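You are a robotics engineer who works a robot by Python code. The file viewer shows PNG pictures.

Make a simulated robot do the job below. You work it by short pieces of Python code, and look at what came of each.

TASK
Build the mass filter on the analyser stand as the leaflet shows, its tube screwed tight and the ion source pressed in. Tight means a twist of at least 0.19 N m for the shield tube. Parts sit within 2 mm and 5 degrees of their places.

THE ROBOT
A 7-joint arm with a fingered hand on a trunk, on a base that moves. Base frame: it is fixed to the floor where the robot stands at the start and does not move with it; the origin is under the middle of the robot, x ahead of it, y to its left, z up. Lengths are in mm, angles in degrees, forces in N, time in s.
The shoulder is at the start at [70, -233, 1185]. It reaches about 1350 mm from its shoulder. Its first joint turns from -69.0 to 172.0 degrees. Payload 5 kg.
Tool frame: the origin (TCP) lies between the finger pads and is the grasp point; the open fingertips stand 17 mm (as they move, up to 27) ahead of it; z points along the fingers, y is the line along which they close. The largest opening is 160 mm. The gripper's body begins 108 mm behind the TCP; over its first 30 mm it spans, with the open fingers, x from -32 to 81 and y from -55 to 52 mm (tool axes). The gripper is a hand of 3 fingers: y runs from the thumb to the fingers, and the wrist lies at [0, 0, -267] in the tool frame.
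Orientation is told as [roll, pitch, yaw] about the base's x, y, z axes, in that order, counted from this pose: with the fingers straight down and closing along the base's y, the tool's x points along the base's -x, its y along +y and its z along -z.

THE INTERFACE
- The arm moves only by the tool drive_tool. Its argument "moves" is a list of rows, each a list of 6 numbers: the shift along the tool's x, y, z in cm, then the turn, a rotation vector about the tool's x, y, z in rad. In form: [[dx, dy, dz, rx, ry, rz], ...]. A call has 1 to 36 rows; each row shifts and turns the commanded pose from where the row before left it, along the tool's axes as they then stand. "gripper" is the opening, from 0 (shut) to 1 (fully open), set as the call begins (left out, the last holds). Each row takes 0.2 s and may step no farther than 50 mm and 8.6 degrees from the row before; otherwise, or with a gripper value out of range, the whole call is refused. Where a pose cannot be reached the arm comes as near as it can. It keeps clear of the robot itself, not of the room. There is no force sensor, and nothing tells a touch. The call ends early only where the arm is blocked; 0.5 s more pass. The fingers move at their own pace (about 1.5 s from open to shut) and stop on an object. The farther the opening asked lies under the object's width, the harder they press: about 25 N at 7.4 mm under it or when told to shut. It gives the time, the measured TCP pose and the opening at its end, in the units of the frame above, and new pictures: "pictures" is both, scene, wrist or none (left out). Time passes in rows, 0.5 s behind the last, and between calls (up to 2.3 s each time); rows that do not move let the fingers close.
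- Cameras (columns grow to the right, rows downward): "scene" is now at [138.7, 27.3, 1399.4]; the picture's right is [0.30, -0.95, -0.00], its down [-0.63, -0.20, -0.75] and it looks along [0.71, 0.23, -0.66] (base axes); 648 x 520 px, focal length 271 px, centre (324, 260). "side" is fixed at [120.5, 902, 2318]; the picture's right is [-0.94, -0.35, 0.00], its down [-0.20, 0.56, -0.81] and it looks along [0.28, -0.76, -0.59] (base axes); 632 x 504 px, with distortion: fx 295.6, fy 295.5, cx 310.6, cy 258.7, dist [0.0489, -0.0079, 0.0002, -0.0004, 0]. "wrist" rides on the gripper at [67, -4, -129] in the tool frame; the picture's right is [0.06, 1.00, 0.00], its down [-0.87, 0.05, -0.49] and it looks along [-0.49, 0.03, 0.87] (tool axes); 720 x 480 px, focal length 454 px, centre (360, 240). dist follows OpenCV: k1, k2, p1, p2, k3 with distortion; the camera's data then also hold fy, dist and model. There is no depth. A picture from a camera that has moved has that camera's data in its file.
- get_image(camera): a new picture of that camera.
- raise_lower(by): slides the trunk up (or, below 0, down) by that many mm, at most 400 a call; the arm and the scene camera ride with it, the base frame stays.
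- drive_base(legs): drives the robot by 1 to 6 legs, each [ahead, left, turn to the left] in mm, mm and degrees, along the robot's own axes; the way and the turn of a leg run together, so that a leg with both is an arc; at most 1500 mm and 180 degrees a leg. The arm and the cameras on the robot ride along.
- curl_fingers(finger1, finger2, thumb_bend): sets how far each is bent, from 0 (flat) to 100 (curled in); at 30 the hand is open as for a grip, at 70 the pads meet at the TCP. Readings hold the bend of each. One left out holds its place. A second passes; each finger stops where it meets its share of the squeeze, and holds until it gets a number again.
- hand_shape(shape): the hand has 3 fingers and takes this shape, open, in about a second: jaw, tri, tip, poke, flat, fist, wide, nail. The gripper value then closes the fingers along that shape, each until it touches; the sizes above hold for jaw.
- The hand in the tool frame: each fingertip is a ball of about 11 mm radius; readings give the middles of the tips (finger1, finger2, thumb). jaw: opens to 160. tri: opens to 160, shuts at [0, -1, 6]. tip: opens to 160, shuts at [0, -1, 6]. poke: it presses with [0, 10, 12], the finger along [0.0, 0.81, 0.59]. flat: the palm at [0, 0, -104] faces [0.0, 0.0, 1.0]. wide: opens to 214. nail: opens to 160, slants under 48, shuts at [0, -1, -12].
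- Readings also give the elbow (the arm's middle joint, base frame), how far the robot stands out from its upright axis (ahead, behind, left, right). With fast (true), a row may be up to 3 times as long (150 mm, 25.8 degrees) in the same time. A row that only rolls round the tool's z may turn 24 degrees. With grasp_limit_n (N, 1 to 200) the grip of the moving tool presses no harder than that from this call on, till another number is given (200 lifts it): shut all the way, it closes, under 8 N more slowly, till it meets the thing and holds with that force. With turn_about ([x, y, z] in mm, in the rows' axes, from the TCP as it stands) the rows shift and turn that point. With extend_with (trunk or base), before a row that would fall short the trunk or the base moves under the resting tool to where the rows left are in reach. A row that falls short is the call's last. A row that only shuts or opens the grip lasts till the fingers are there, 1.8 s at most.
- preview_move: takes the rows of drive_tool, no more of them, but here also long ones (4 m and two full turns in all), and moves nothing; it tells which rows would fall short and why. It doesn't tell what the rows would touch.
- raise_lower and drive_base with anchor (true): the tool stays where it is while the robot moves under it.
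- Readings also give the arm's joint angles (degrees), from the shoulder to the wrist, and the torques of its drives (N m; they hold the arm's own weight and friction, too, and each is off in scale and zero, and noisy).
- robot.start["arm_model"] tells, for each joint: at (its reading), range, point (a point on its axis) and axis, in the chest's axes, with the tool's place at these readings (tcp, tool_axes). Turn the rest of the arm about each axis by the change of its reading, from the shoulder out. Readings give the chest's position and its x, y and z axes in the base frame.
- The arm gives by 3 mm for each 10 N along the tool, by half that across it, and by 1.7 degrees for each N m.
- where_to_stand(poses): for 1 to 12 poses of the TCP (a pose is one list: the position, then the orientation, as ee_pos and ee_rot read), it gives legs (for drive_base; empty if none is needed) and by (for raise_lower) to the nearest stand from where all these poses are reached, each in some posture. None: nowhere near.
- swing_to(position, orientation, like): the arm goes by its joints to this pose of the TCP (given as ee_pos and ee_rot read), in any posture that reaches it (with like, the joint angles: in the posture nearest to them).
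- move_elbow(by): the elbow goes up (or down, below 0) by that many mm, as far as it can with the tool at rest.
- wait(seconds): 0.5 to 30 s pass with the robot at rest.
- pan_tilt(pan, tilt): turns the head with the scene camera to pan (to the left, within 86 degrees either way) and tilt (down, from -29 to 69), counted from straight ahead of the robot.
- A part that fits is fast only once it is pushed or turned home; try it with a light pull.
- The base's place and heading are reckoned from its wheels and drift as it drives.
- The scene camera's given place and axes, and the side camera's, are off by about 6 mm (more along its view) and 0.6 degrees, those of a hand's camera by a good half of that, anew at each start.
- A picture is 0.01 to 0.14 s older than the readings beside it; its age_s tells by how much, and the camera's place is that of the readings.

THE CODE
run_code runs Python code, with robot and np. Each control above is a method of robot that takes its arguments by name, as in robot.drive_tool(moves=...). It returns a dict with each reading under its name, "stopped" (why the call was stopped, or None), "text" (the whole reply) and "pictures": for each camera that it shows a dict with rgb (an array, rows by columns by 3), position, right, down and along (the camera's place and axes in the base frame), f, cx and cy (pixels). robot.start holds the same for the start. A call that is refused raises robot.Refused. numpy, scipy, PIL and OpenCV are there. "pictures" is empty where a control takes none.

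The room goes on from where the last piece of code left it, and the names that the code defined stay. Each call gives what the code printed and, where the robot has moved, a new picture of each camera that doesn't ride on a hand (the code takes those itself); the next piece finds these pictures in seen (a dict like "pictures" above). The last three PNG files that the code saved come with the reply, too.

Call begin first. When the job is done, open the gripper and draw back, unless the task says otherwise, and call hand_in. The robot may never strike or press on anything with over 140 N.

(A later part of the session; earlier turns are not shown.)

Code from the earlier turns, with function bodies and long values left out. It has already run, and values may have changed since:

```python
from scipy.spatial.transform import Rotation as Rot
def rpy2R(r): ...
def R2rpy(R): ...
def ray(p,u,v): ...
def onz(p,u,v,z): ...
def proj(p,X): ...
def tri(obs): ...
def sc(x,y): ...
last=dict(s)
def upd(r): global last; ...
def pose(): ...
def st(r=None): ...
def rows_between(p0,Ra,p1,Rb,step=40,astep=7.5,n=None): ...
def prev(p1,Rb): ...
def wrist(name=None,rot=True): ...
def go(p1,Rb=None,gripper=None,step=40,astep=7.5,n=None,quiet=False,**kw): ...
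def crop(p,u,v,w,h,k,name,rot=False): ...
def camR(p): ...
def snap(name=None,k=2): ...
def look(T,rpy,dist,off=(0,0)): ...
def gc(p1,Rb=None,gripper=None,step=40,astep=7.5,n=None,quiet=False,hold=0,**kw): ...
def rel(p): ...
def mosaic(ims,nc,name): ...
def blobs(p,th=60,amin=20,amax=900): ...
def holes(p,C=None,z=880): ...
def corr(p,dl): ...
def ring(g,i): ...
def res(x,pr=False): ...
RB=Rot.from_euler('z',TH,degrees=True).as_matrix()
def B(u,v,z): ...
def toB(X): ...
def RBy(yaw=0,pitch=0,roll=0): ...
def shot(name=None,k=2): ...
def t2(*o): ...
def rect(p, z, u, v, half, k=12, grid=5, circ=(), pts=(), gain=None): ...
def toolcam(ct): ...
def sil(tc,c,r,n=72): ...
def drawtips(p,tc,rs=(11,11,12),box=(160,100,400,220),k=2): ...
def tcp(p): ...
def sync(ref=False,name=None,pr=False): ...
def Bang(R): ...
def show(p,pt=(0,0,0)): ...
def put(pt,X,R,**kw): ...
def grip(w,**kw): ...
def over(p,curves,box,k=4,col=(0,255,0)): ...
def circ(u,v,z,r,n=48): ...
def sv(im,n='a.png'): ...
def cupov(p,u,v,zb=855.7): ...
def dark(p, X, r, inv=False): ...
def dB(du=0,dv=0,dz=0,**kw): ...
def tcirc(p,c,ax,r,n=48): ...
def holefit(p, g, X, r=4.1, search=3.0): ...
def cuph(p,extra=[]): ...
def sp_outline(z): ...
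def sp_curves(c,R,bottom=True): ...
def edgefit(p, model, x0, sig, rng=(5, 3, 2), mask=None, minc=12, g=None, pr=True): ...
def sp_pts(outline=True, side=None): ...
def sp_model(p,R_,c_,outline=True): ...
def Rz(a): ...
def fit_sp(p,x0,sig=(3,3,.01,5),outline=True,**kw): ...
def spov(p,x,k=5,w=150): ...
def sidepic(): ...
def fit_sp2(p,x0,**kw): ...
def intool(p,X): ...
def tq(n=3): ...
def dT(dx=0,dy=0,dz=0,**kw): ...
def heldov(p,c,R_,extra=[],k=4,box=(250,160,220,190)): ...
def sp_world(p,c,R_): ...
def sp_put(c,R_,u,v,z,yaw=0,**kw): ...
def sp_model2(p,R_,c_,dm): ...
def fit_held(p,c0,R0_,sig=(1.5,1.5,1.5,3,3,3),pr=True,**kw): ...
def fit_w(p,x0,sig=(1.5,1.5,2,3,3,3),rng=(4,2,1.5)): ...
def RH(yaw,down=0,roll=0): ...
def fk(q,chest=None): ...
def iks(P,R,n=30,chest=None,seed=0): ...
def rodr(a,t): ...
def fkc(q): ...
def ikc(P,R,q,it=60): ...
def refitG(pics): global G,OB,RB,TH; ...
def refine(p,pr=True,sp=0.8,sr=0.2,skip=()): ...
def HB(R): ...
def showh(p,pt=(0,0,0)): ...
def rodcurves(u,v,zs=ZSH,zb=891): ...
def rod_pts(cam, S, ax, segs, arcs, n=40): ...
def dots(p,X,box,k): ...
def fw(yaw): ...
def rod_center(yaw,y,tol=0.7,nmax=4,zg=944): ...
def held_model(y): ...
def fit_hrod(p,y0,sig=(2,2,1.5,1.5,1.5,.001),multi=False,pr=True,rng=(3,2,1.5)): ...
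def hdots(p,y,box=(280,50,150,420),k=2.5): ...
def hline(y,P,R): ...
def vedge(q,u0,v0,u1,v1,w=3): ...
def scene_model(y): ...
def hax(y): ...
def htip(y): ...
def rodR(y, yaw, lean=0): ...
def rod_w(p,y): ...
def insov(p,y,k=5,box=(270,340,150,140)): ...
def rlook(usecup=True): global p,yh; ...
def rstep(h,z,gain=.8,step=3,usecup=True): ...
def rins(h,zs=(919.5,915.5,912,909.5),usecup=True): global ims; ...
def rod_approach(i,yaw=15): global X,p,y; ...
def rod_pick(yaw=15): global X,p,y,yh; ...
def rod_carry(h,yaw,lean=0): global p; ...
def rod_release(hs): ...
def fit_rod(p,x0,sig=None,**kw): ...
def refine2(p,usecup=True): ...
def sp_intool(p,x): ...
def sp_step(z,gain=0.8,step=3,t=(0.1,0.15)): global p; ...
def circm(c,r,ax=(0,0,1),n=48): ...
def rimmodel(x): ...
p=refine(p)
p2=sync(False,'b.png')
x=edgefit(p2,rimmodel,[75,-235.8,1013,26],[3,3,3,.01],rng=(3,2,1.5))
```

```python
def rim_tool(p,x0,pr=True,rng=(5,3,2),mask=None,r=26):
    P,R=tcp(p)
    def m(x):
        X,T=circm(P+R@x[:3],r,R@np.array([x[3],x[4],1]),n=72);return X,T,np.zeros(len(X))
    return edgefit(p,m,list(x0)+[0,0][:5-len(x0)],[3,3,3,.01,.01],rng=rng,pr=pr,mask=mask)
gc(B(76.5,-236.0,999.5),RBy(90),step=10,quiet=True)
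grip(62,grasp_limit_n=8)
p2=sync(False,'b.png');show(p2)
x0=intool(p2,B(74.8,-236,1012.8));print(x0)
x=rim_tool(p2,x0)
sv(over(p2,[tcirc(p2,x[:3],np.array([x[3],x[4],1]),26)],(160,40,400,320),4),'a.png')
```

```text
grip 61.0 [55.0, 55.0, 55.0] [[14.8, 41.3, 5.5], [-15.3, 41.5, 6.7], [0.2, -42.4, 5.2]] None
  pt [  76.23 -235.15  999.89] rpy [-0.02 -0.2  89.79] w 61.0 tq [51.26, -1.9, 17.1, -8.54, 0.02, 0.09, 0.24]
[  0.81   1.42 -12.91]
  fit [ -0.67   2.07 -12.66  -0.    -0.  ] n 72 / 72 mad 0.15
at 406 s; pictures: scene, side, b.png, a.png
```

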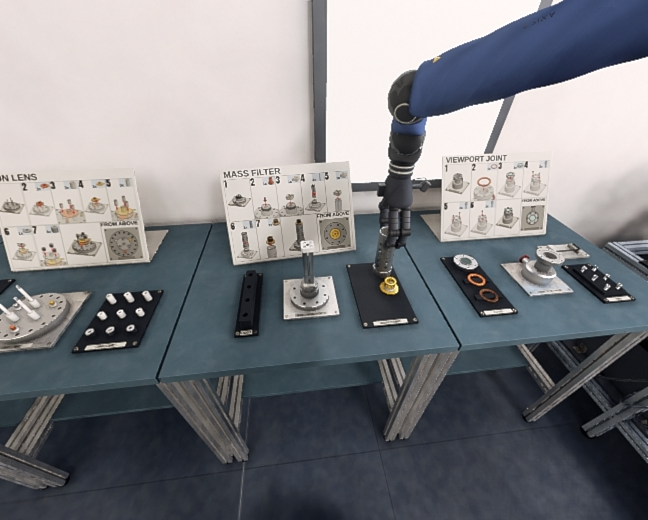

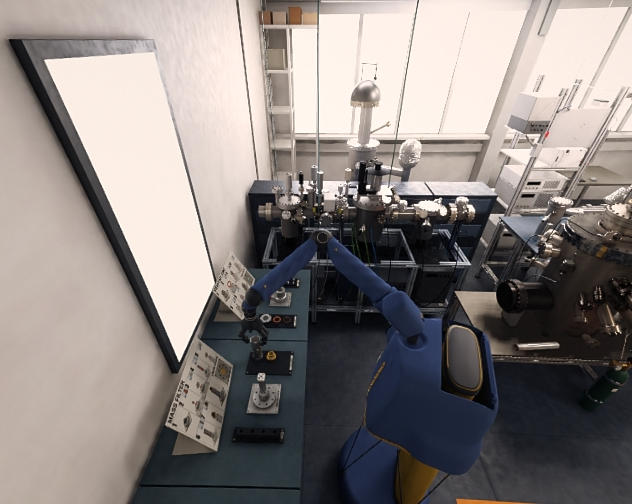

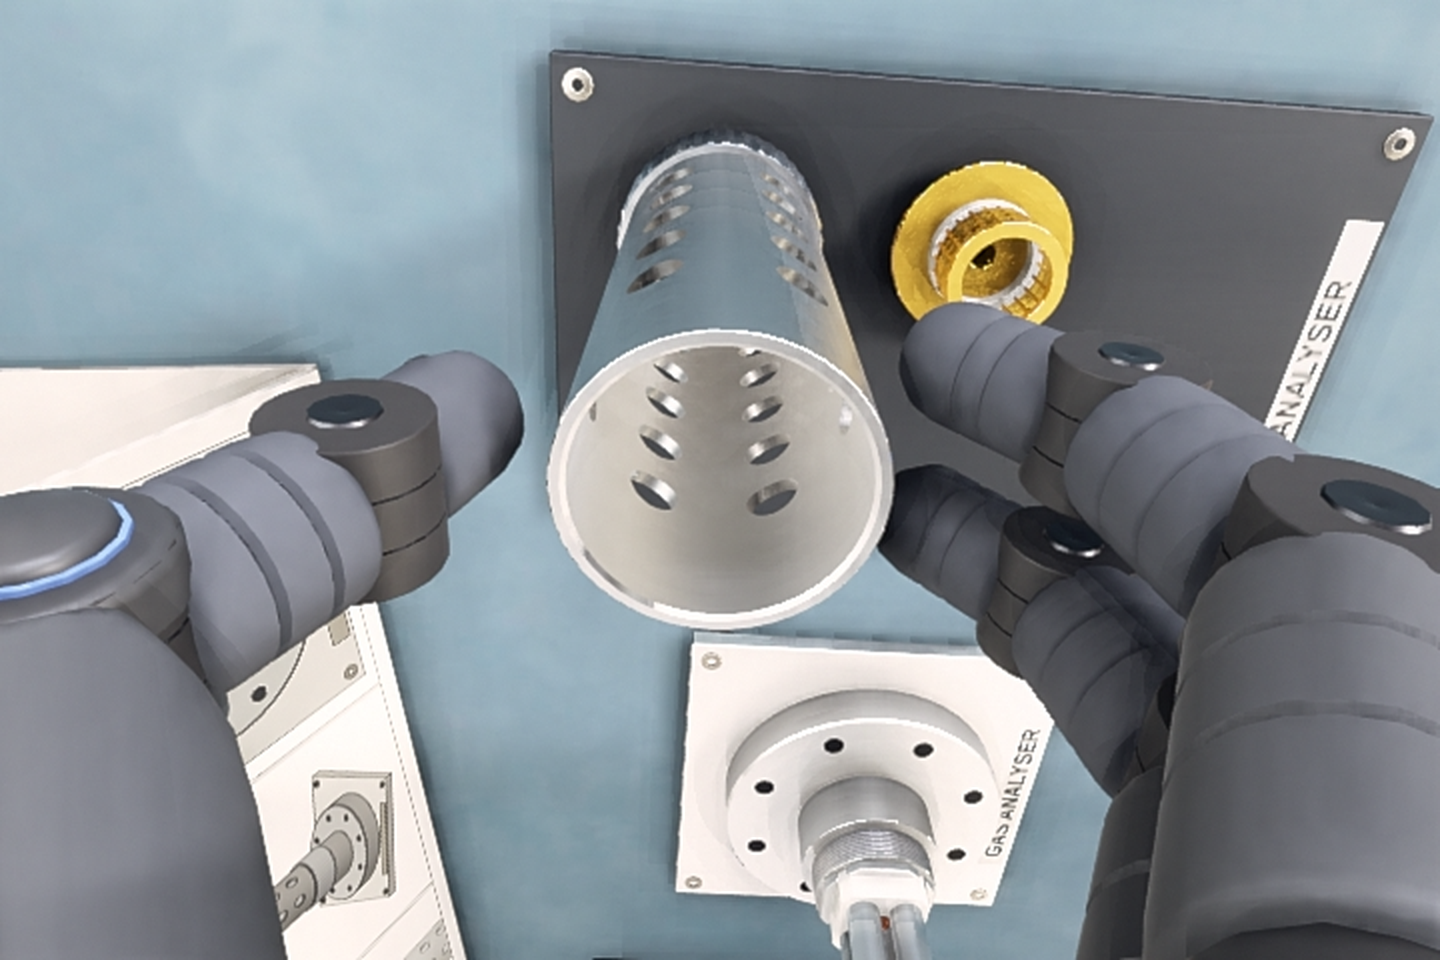

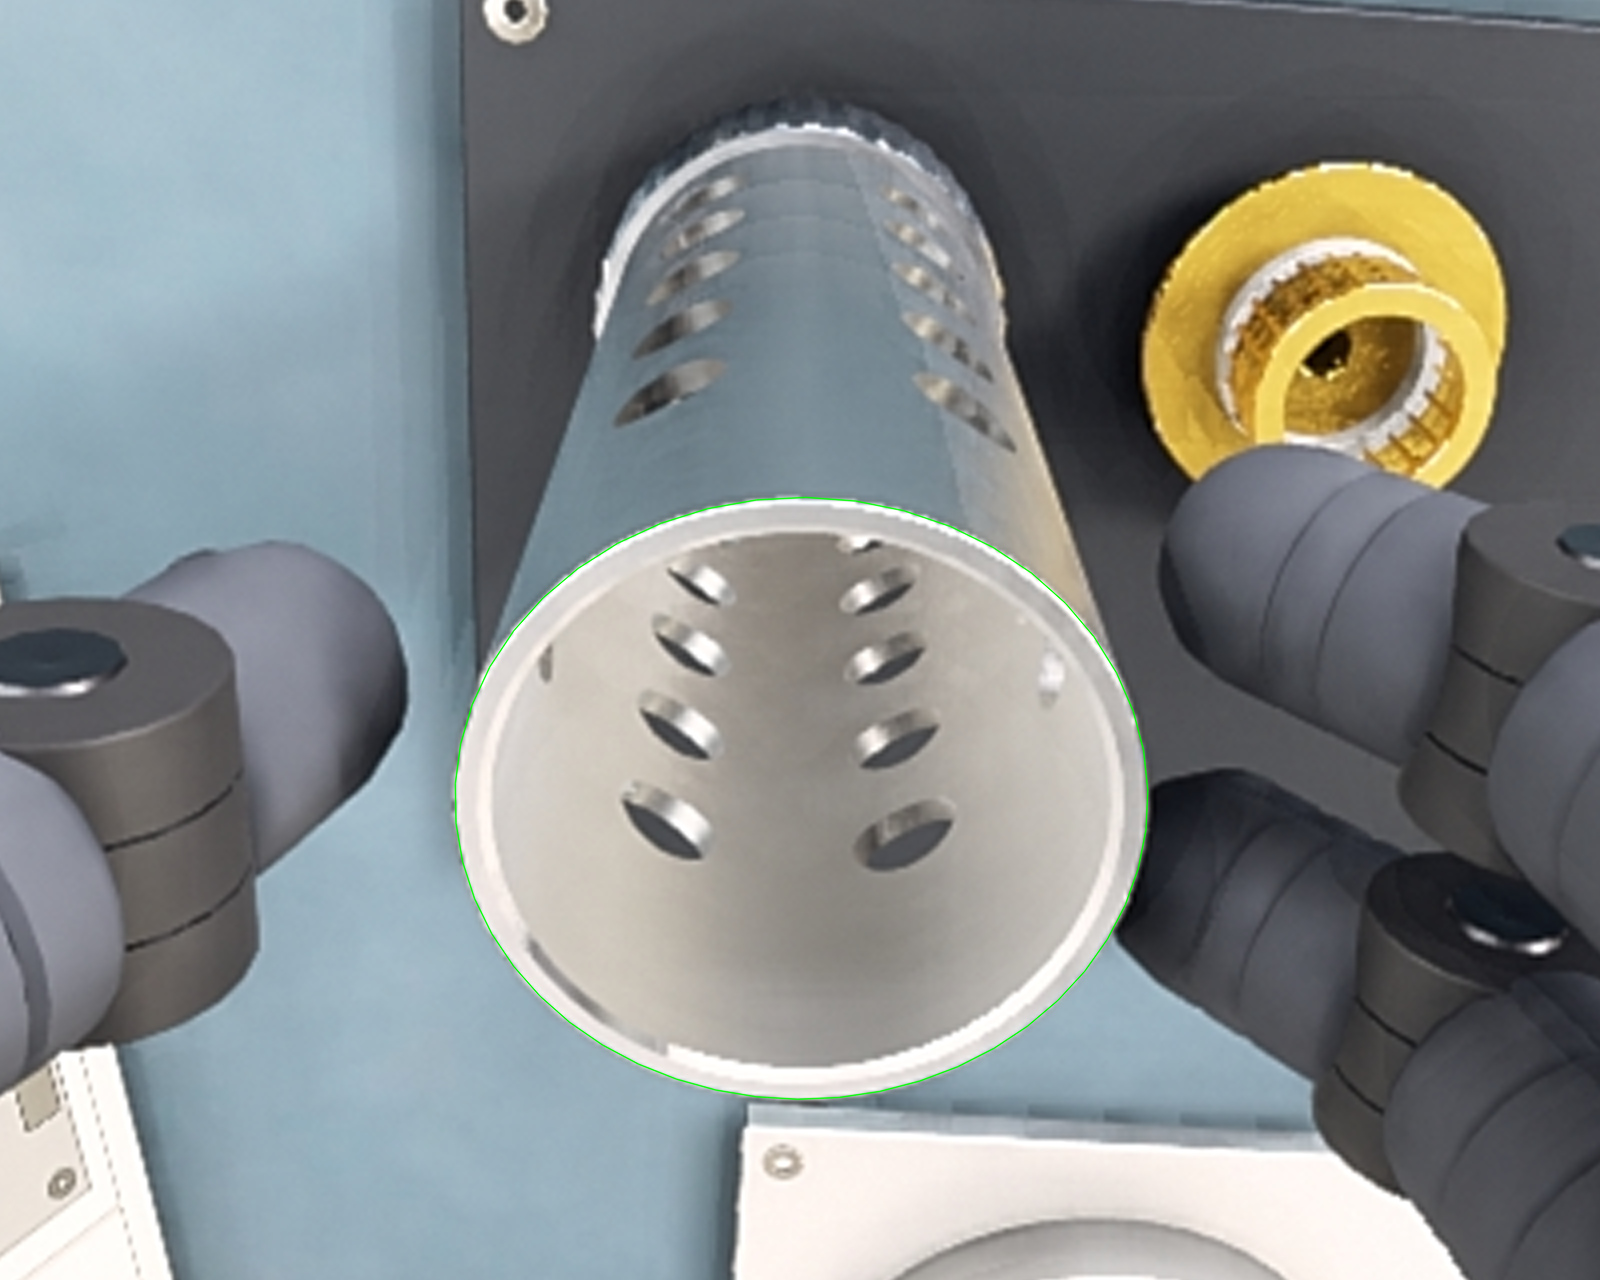

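```python
pT0=p2
dT(-0.5,0.3,0)
grip(52,grasp_limit_n=6)
grip(47,grasp_limit_n=6)
grip(0,grasp_limit_n=7)
grip(0,grasp_limit_n=16)
p2=sync(False,'b.png');show(p2)
def tube_pts(p,x,L=133.5):
    P,R=tcp(p);S=P+R@x[:3];ax=-R@np.array([x[3],x[4],1]);ax/=np.linalg.norm(ax)
    X,T=circm(S,26,ax,n=60)
    X2,T2,_=rod_pts(p['position'],S,ax,[(-45,-115,26,20)],[(-L,28,True)])
    return np.r_[X,X2],np.r_[T,T2],np.zeros(len(X)+len(X2))
def tubefit(p,x0,rng=(4,2.5,1.5),pr=True):
    return edgefit(p,lambda x:tube_pts(p,x),x0,[3,3,3,.03,.03],rng=rng,pr=pr)
xa=tubefit(pT0,[-.67,2.07,-12.66,0,0],rng=(2,1.5))
xb=tubefit(p2,[-.2,1.8,-12.66,xa[3],xa[4]])
sv(dots(p2,tube_pts(p2,xb)[0],(160,40,400,320),4),'a.png')
```

```text
grip 50.1 [58.0, 58.0, 58.0] [[15.7, 34.6, 6.2], [-14.7, 35.4, 6.0], [0.4, -35.9, 4.5]] None
  grip 48.2 [58.0, 58.0, 58.0] [[15.7, 34.6, 6.2], [-14.7, 35.4, 6.0], [0.4, -35.9, 4.5]] None
  grip 44.5 [59.0, 59.0, 59.0] [[15.3, 32.9, 5.4], [-15.6, 32.9, 6.6], [0.2, -32.8, 4.9]] None
  grip 43.8 [59.0, 59.0, 59.0] [[15.3, 32.9, 5.4], [-15.6, 32.9, 6.6], [0.2, -32.8, 4.9]] None
  pt [  75.92 -234.66  999.58] rpy [-0.   -0.19 89.81] w 43.8 tq [52.97, -2.18, 17.67, -7.79, 0.26, 0.21, 0.19]
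  fit [ -0.54   2.04 -12.91   0.01   0.  ] n 104 / 109 mad 0.15
  fit [ -0.43   1.85 -13.32   0.01  -0.  ] n 103 / 109 mad 0.11
at 410 s; pictures: scene, side, b.png, a.png
```

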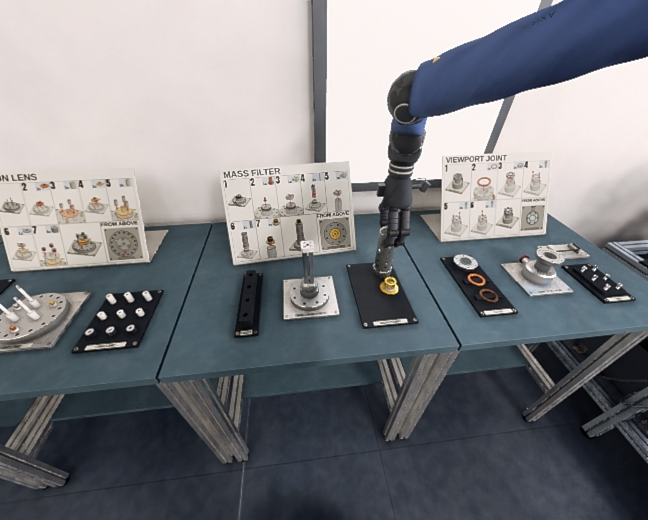

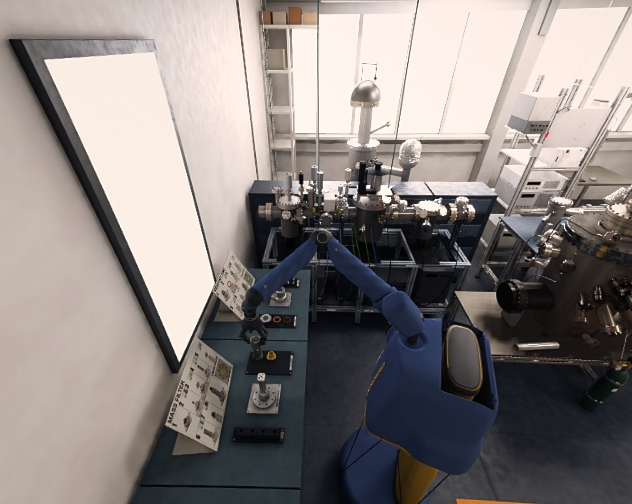

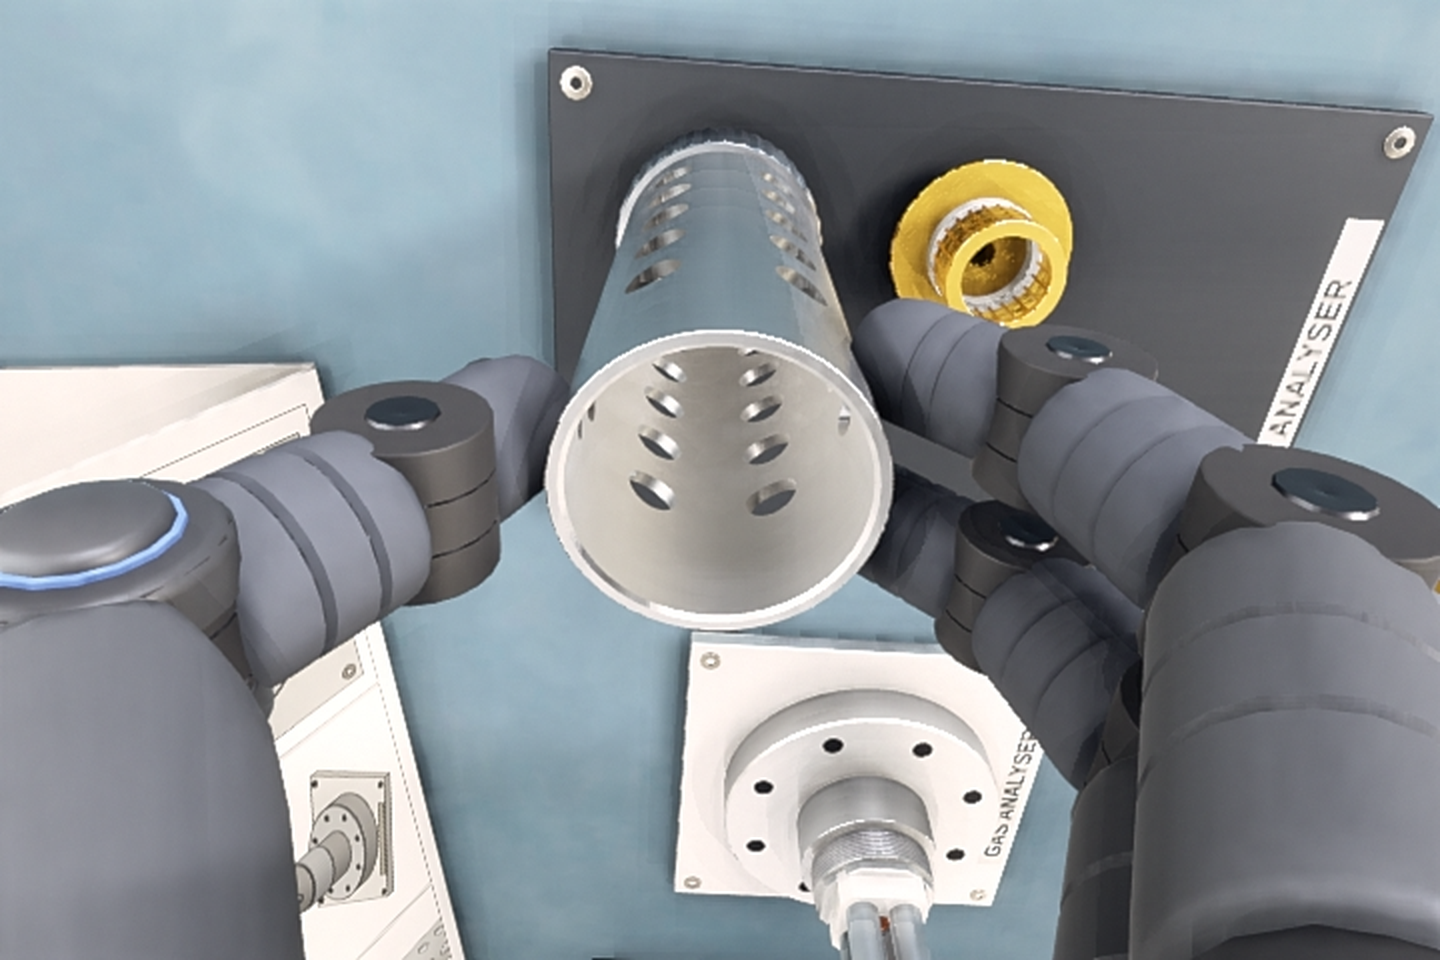

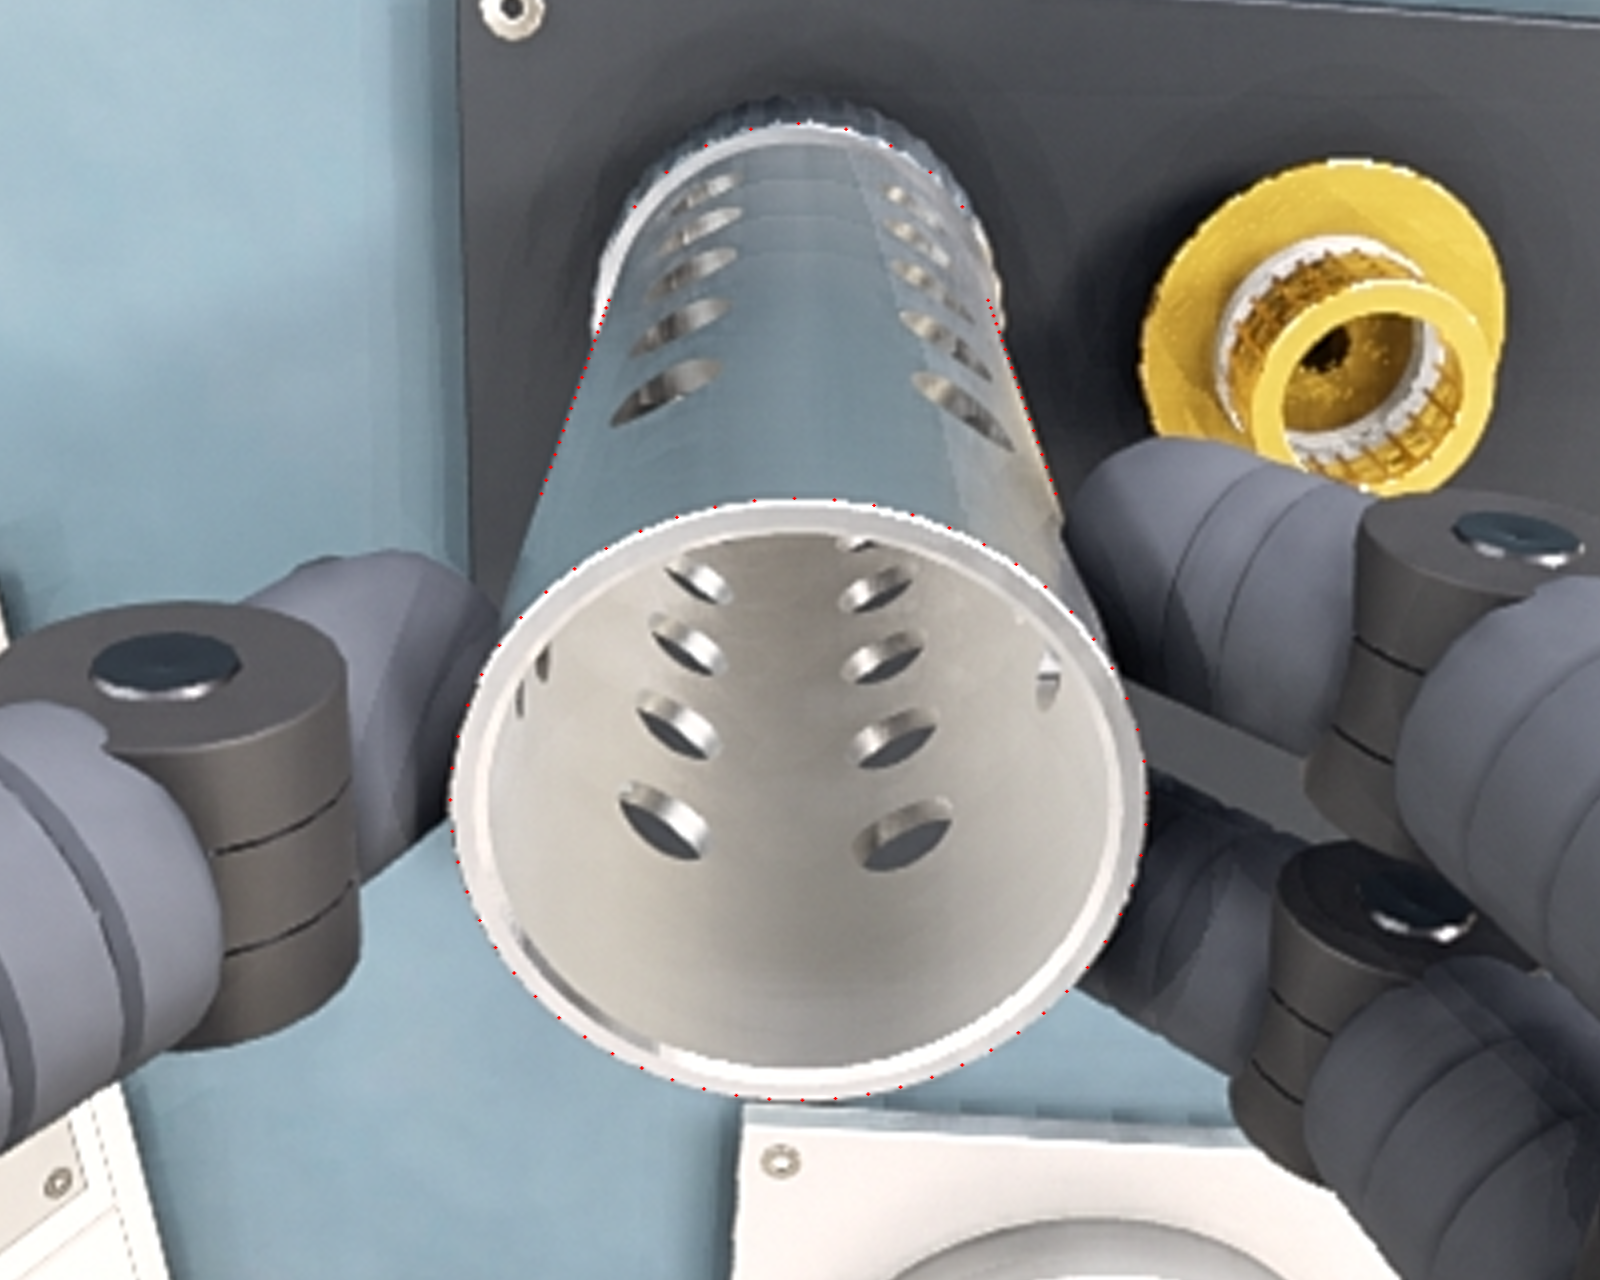

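```python
np.set_printoptions(precision=3,suppress=True)
print(xa,xb)
pT1=p2
dB(dz=20,step=5)
p2=sync(False);show(p2)
xc=tubefit(p2,xb)
if abs(xc[2]-xb[2])<2:
    gc(B(76,-235,1215),RBy(90),step=20,quiet=True)
    p2=sync(False,'b.png');show(p2)
    xc=tubefit(p2,xc)
st()
```

```text
[ -0.543   2.042 -12.91    0.006   0.   ] [ -0.43    1.855 -13.325   0.008  -0.001]
  pt [  77.535 -236.369 1019.778] rpy [-0.054  0.069 90.19 ] w 43.3 tq [54.51, -0.2, 18.32, -10.14, -0.01, -0.04, 0.17]
  fit [ -0.132   1.904 -12.841  -0.011   0.001] n 101 / 109 mad 0.14
  pt [  73.662 -234.655 1215.057] rpy [ 0.285 -0.145 89.858] w 43.2 tq [52.01, 1.1, 16.14, -13.38, 0.18, 0.13, 0.32]
  fit [ -0.323   1.906 -12.775   0.002   0.   ] n 99 / 109 mad 0.16
t 414.3 pos [761.7, 36.7, 1215.7] rot [0.3, -0.1, 108.8] w 43.2 stop None 
  q [137.0, 11.9, -126.4, 86.5, -69.5, 47.0, -40.5] tq [52.01, 1.1, 16.14, -13.38, 0.18, 0.13, 0.32] bend [59.0, 59.0, 60.0]
at 414 s; pictures: scene, side, b.png
```

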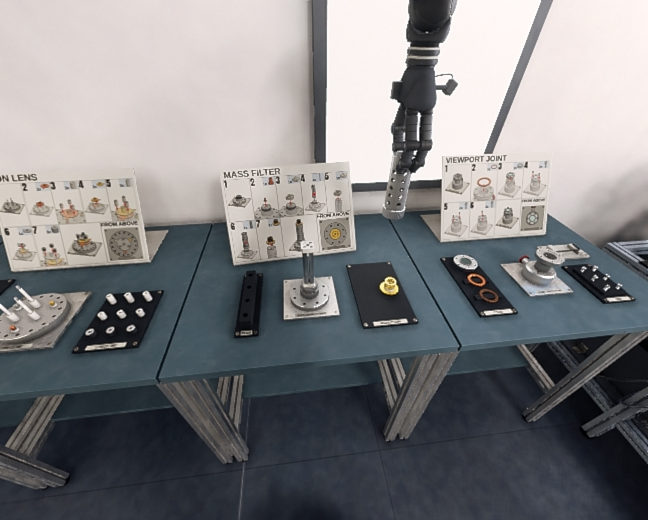

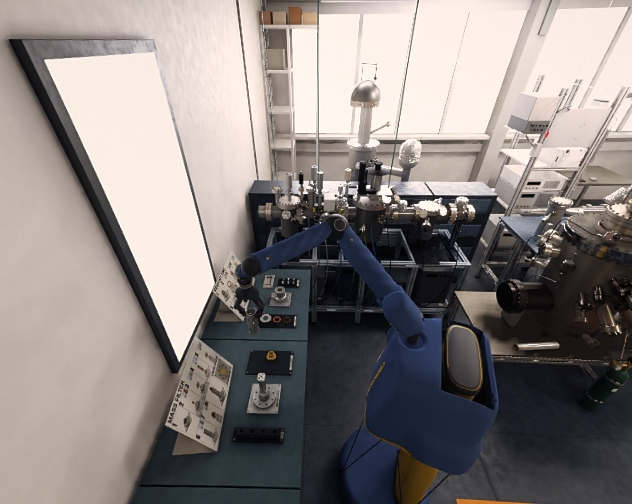

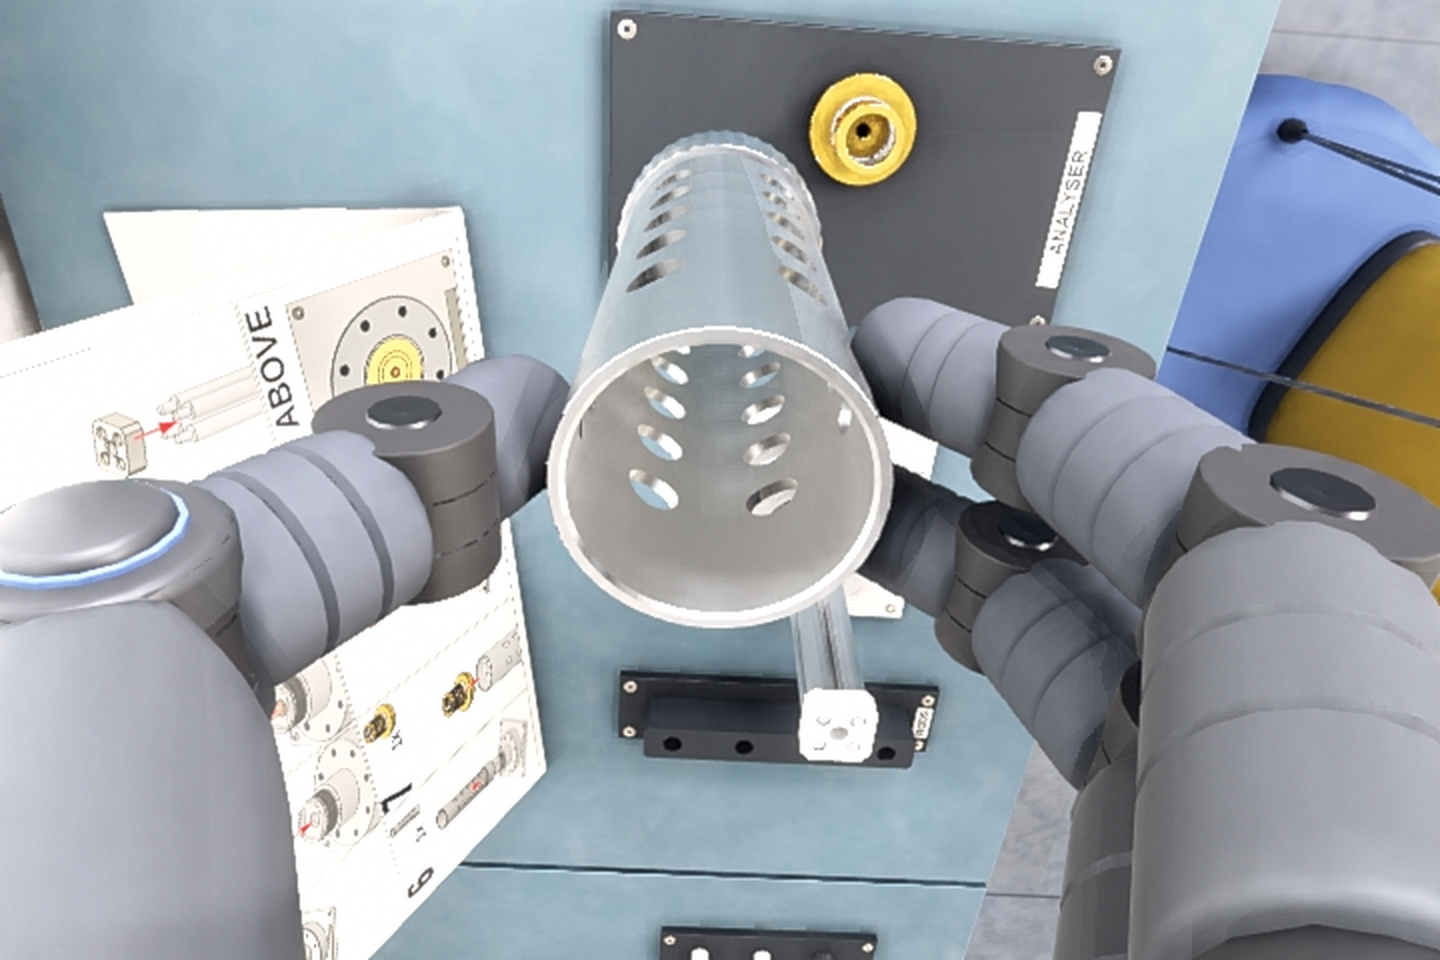

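```python
prev(B(-40,0,1218),RBy(180))
gc(B(30,-150,1222),RBy(135),step=15,astep=6,quiet=True)
gc(B(-42,0,1218),RBy(180),step=15,astep=5,quiet=True)
upd(robot.wait(seconds=0.5))
p2=sync(True,'b.png',pr=True);show(p2)
xc=tubefit(p2,xc);st()
```

```text
every row is in reach
fingertips at the last pose, as now bent (base frame): [[603.0, 196.0, 1212.0], [575.0, 186.0, 1211.0], [567.0, 253.0, 1212.0]]
  holes [3 4 6] r 3.69 corr [ 0.052  0.241 -0.018 -0.085  0.026  0.023] res 0.20
  pt [ -41.96     0.259 1217.19 ] rpy [  0.013   0.093 179.948] w 43.1 tq [38.06, 10.34, 12.86, -15.52, 0.25, -0.02, 0.28]
  fit [ -0.315   2.11  -12.416  -0.009  -0.004] n 101 / 109 mad 0.14
t 419.9 pos [576.4, 221.5, 1218.2] rot [0.0, 0.2, -160.9] w 43.1 stop None 
  q [146.6, 2.9, -119.2, 102.7, -50.8, 49.2, -96.1] tq [38.06, 10.34, 12.86, -15.52, 0.25, -0.02, 0.28] bend [59.0, 59.0, 60.0]
at 420 s; pictures: scene, side, b.png
```

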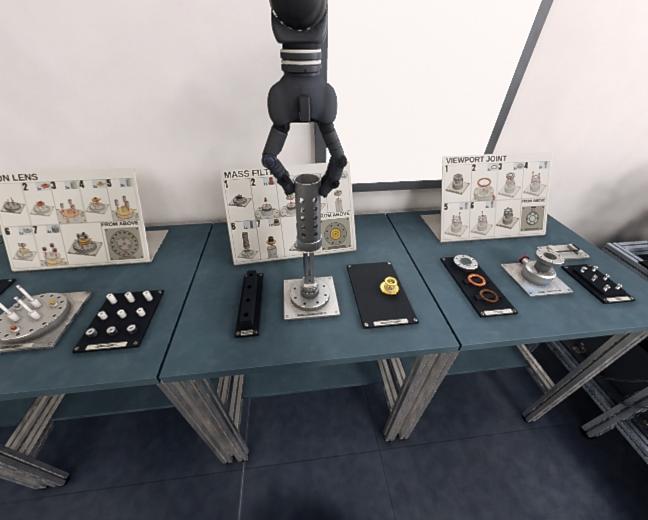

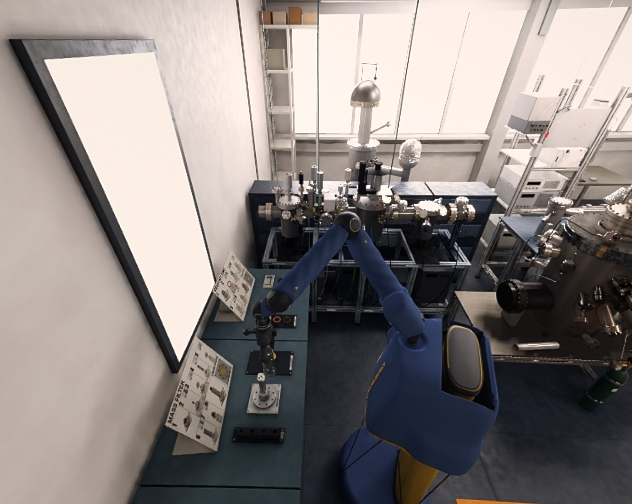

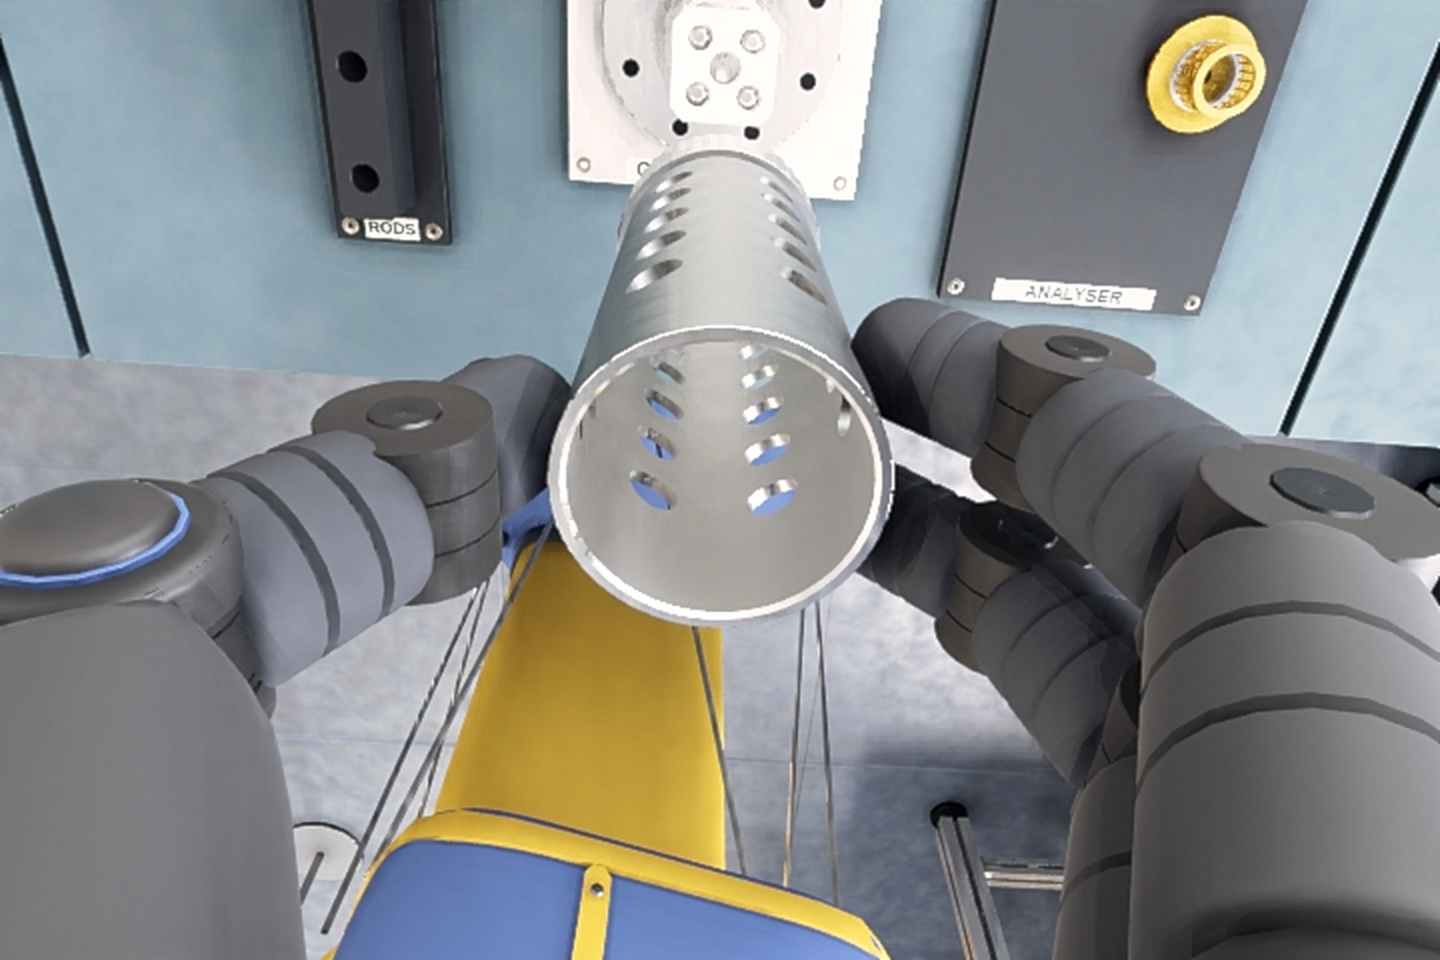

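```python
def tube_curves(p,x):
    ax=np.array([x[3],x[4],1]);ax/=np.linalg.norm(ax)
    return [tcirc(p,x[:3]+ax*133.5,ax,28),tcirc(p,x[:3]+ax*157.5,ax,28),tcirc(p,x[:3]+ax*133.5,ax,26)]
def gain(p,lo=150,hi=255):
    q=dict(p);q['rgb']=np.clip((p['rgb'].astype(float)-lo)*255/(hi-lo),0,255).astype(np.uint8);return q
a=over(gain(p2),[circ(0,0,1043,23.5),circ(0,0,1043,4.5)]+tube_curves(p2,xc),(300,0,120,130),7)
b=over(gain(p2),[],(300,0,120,130),7)
mosaic([a,b],2,'a.png')
def tubestate(p,x):
    P,R=tcp(p);ax=np.array([x[3],x[4],1]);ax/=np.linalg.norm(ax)
    top=toB(P+R@x[:3]);bot=toB(P+R@(x[:3]+ax*157.5));print('  tube top',top,'bottom',bot);return top,bot
tubestate(p2,xc)
```

```text
tube top [ -42.297   -1.848 1229.607] bottom [ -43.519   -1.215 1072.113]
at 420 s; pictures: a.png
```

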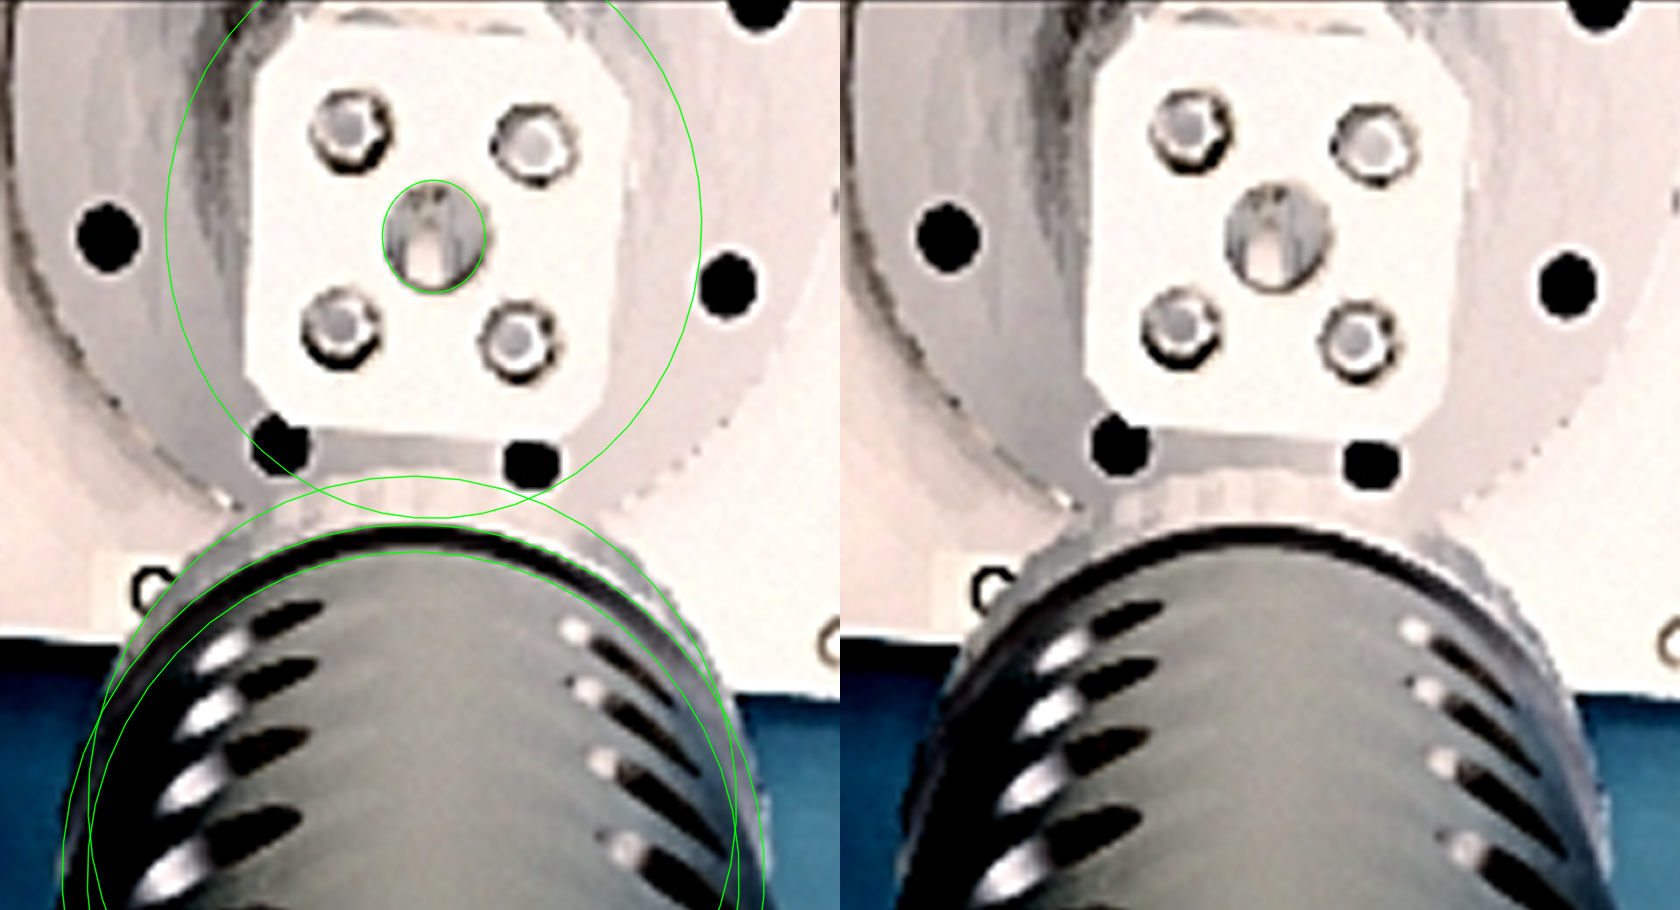

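```python
tubestate(pT0,xa);tubestate(pT1,xb)
def tube_servo(zb,g=0.8,tilt=True,off=(0,0),name=None,move=True,step=8):
    global xc
    p=sync(True,name,pr=True);xc=tubefit(p,xc,pr=False);top,bot=tubestate(p,xc);print('   x',xc,'tq',last['joint torques'])
    if move:
        P,R=tcp(p);d=(top-bot)/157.5
        w=np.cross(d,[0,0,1.])*(g if tilt else 0)
        R2=RB@Rot.from_rotvec(w).as_matrix()@RB.T@R
        ax=np.array([xc[3],xc[4],1]);ax/=np.linalg.norm(ax);bt=xc[:3]+ax*157.5
        tgt=B(bot[0]+(off[0]-bot[0])*g,bot[1]+(off[1]-bot[1])*g,zb)
        put(bt,tgt,R2,step=step)
    return p
p=tube_servo(1060,g=1)
p=tube_servo(1053,g=.8)
p=tube_servo(1053,move=False,name='b.png')
a=over(gain(p,100),[circ(0,0,1043,23.5),circ(0,0,897,26)]+tube_curves(p,xc),(280,0,160,150),5)
b=over(gain(p,100),[],(280,0,160,150),5)
mosaic([a,b],2,'a.png')
```

```text
tube top [  74.183 -234.645 1012.803] bottom [  74.219 -235.012  855.304]
  tube top [  74.062 -234.271 1012.91 ] bottom [  74.229 -235.043  855.412]
  holes [3 4 6] r 3.69 corr [ 0.052  0.241 -0.018 -0.085  0.026  0.023] res 0.20
  tube top [ -42.3     -1.851 1229.604] bottom [ -43.524   -1.214 1072.11 ]
   x [ -0.319   2.112 -12.414  -0.009  -0.004] tq [38.06, 10.34, 12.86, -15.52, 0.25, -0.02, 0.28]
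  holes [0 1 2 3 7] r 3.73 corr [ 0.003  0.282 -0.251 -0.09  -0.014  0.033] res 0.03
  tube top [   2.059    0.642 1218.011] bottom [   2.194   -0.082 1060.513]
   x [ -0.264   2.117 -12.441  -0.01   -0.004] tq [41.93, 12.19, 13.38, -14.6, 0.12, -0.1, 0.38]
  holes [0 1 2 3 7] r 3.73 corr [ 0.024  0.135 -0.11  -0.045  0.001  0.023] res 0.03
  tube top [   0.892   -0.907 1210.15 ] bottom [   1.675   -1.395 1052.653]
   x [ -0.28    2.12  -12.492  -0.007  -0.004] tq [42.92, 11.76, 12.68, -15.08, 0.04, 0.08, 0.33]
at 422 s; pictures: scene, side, b.png, a.png
```

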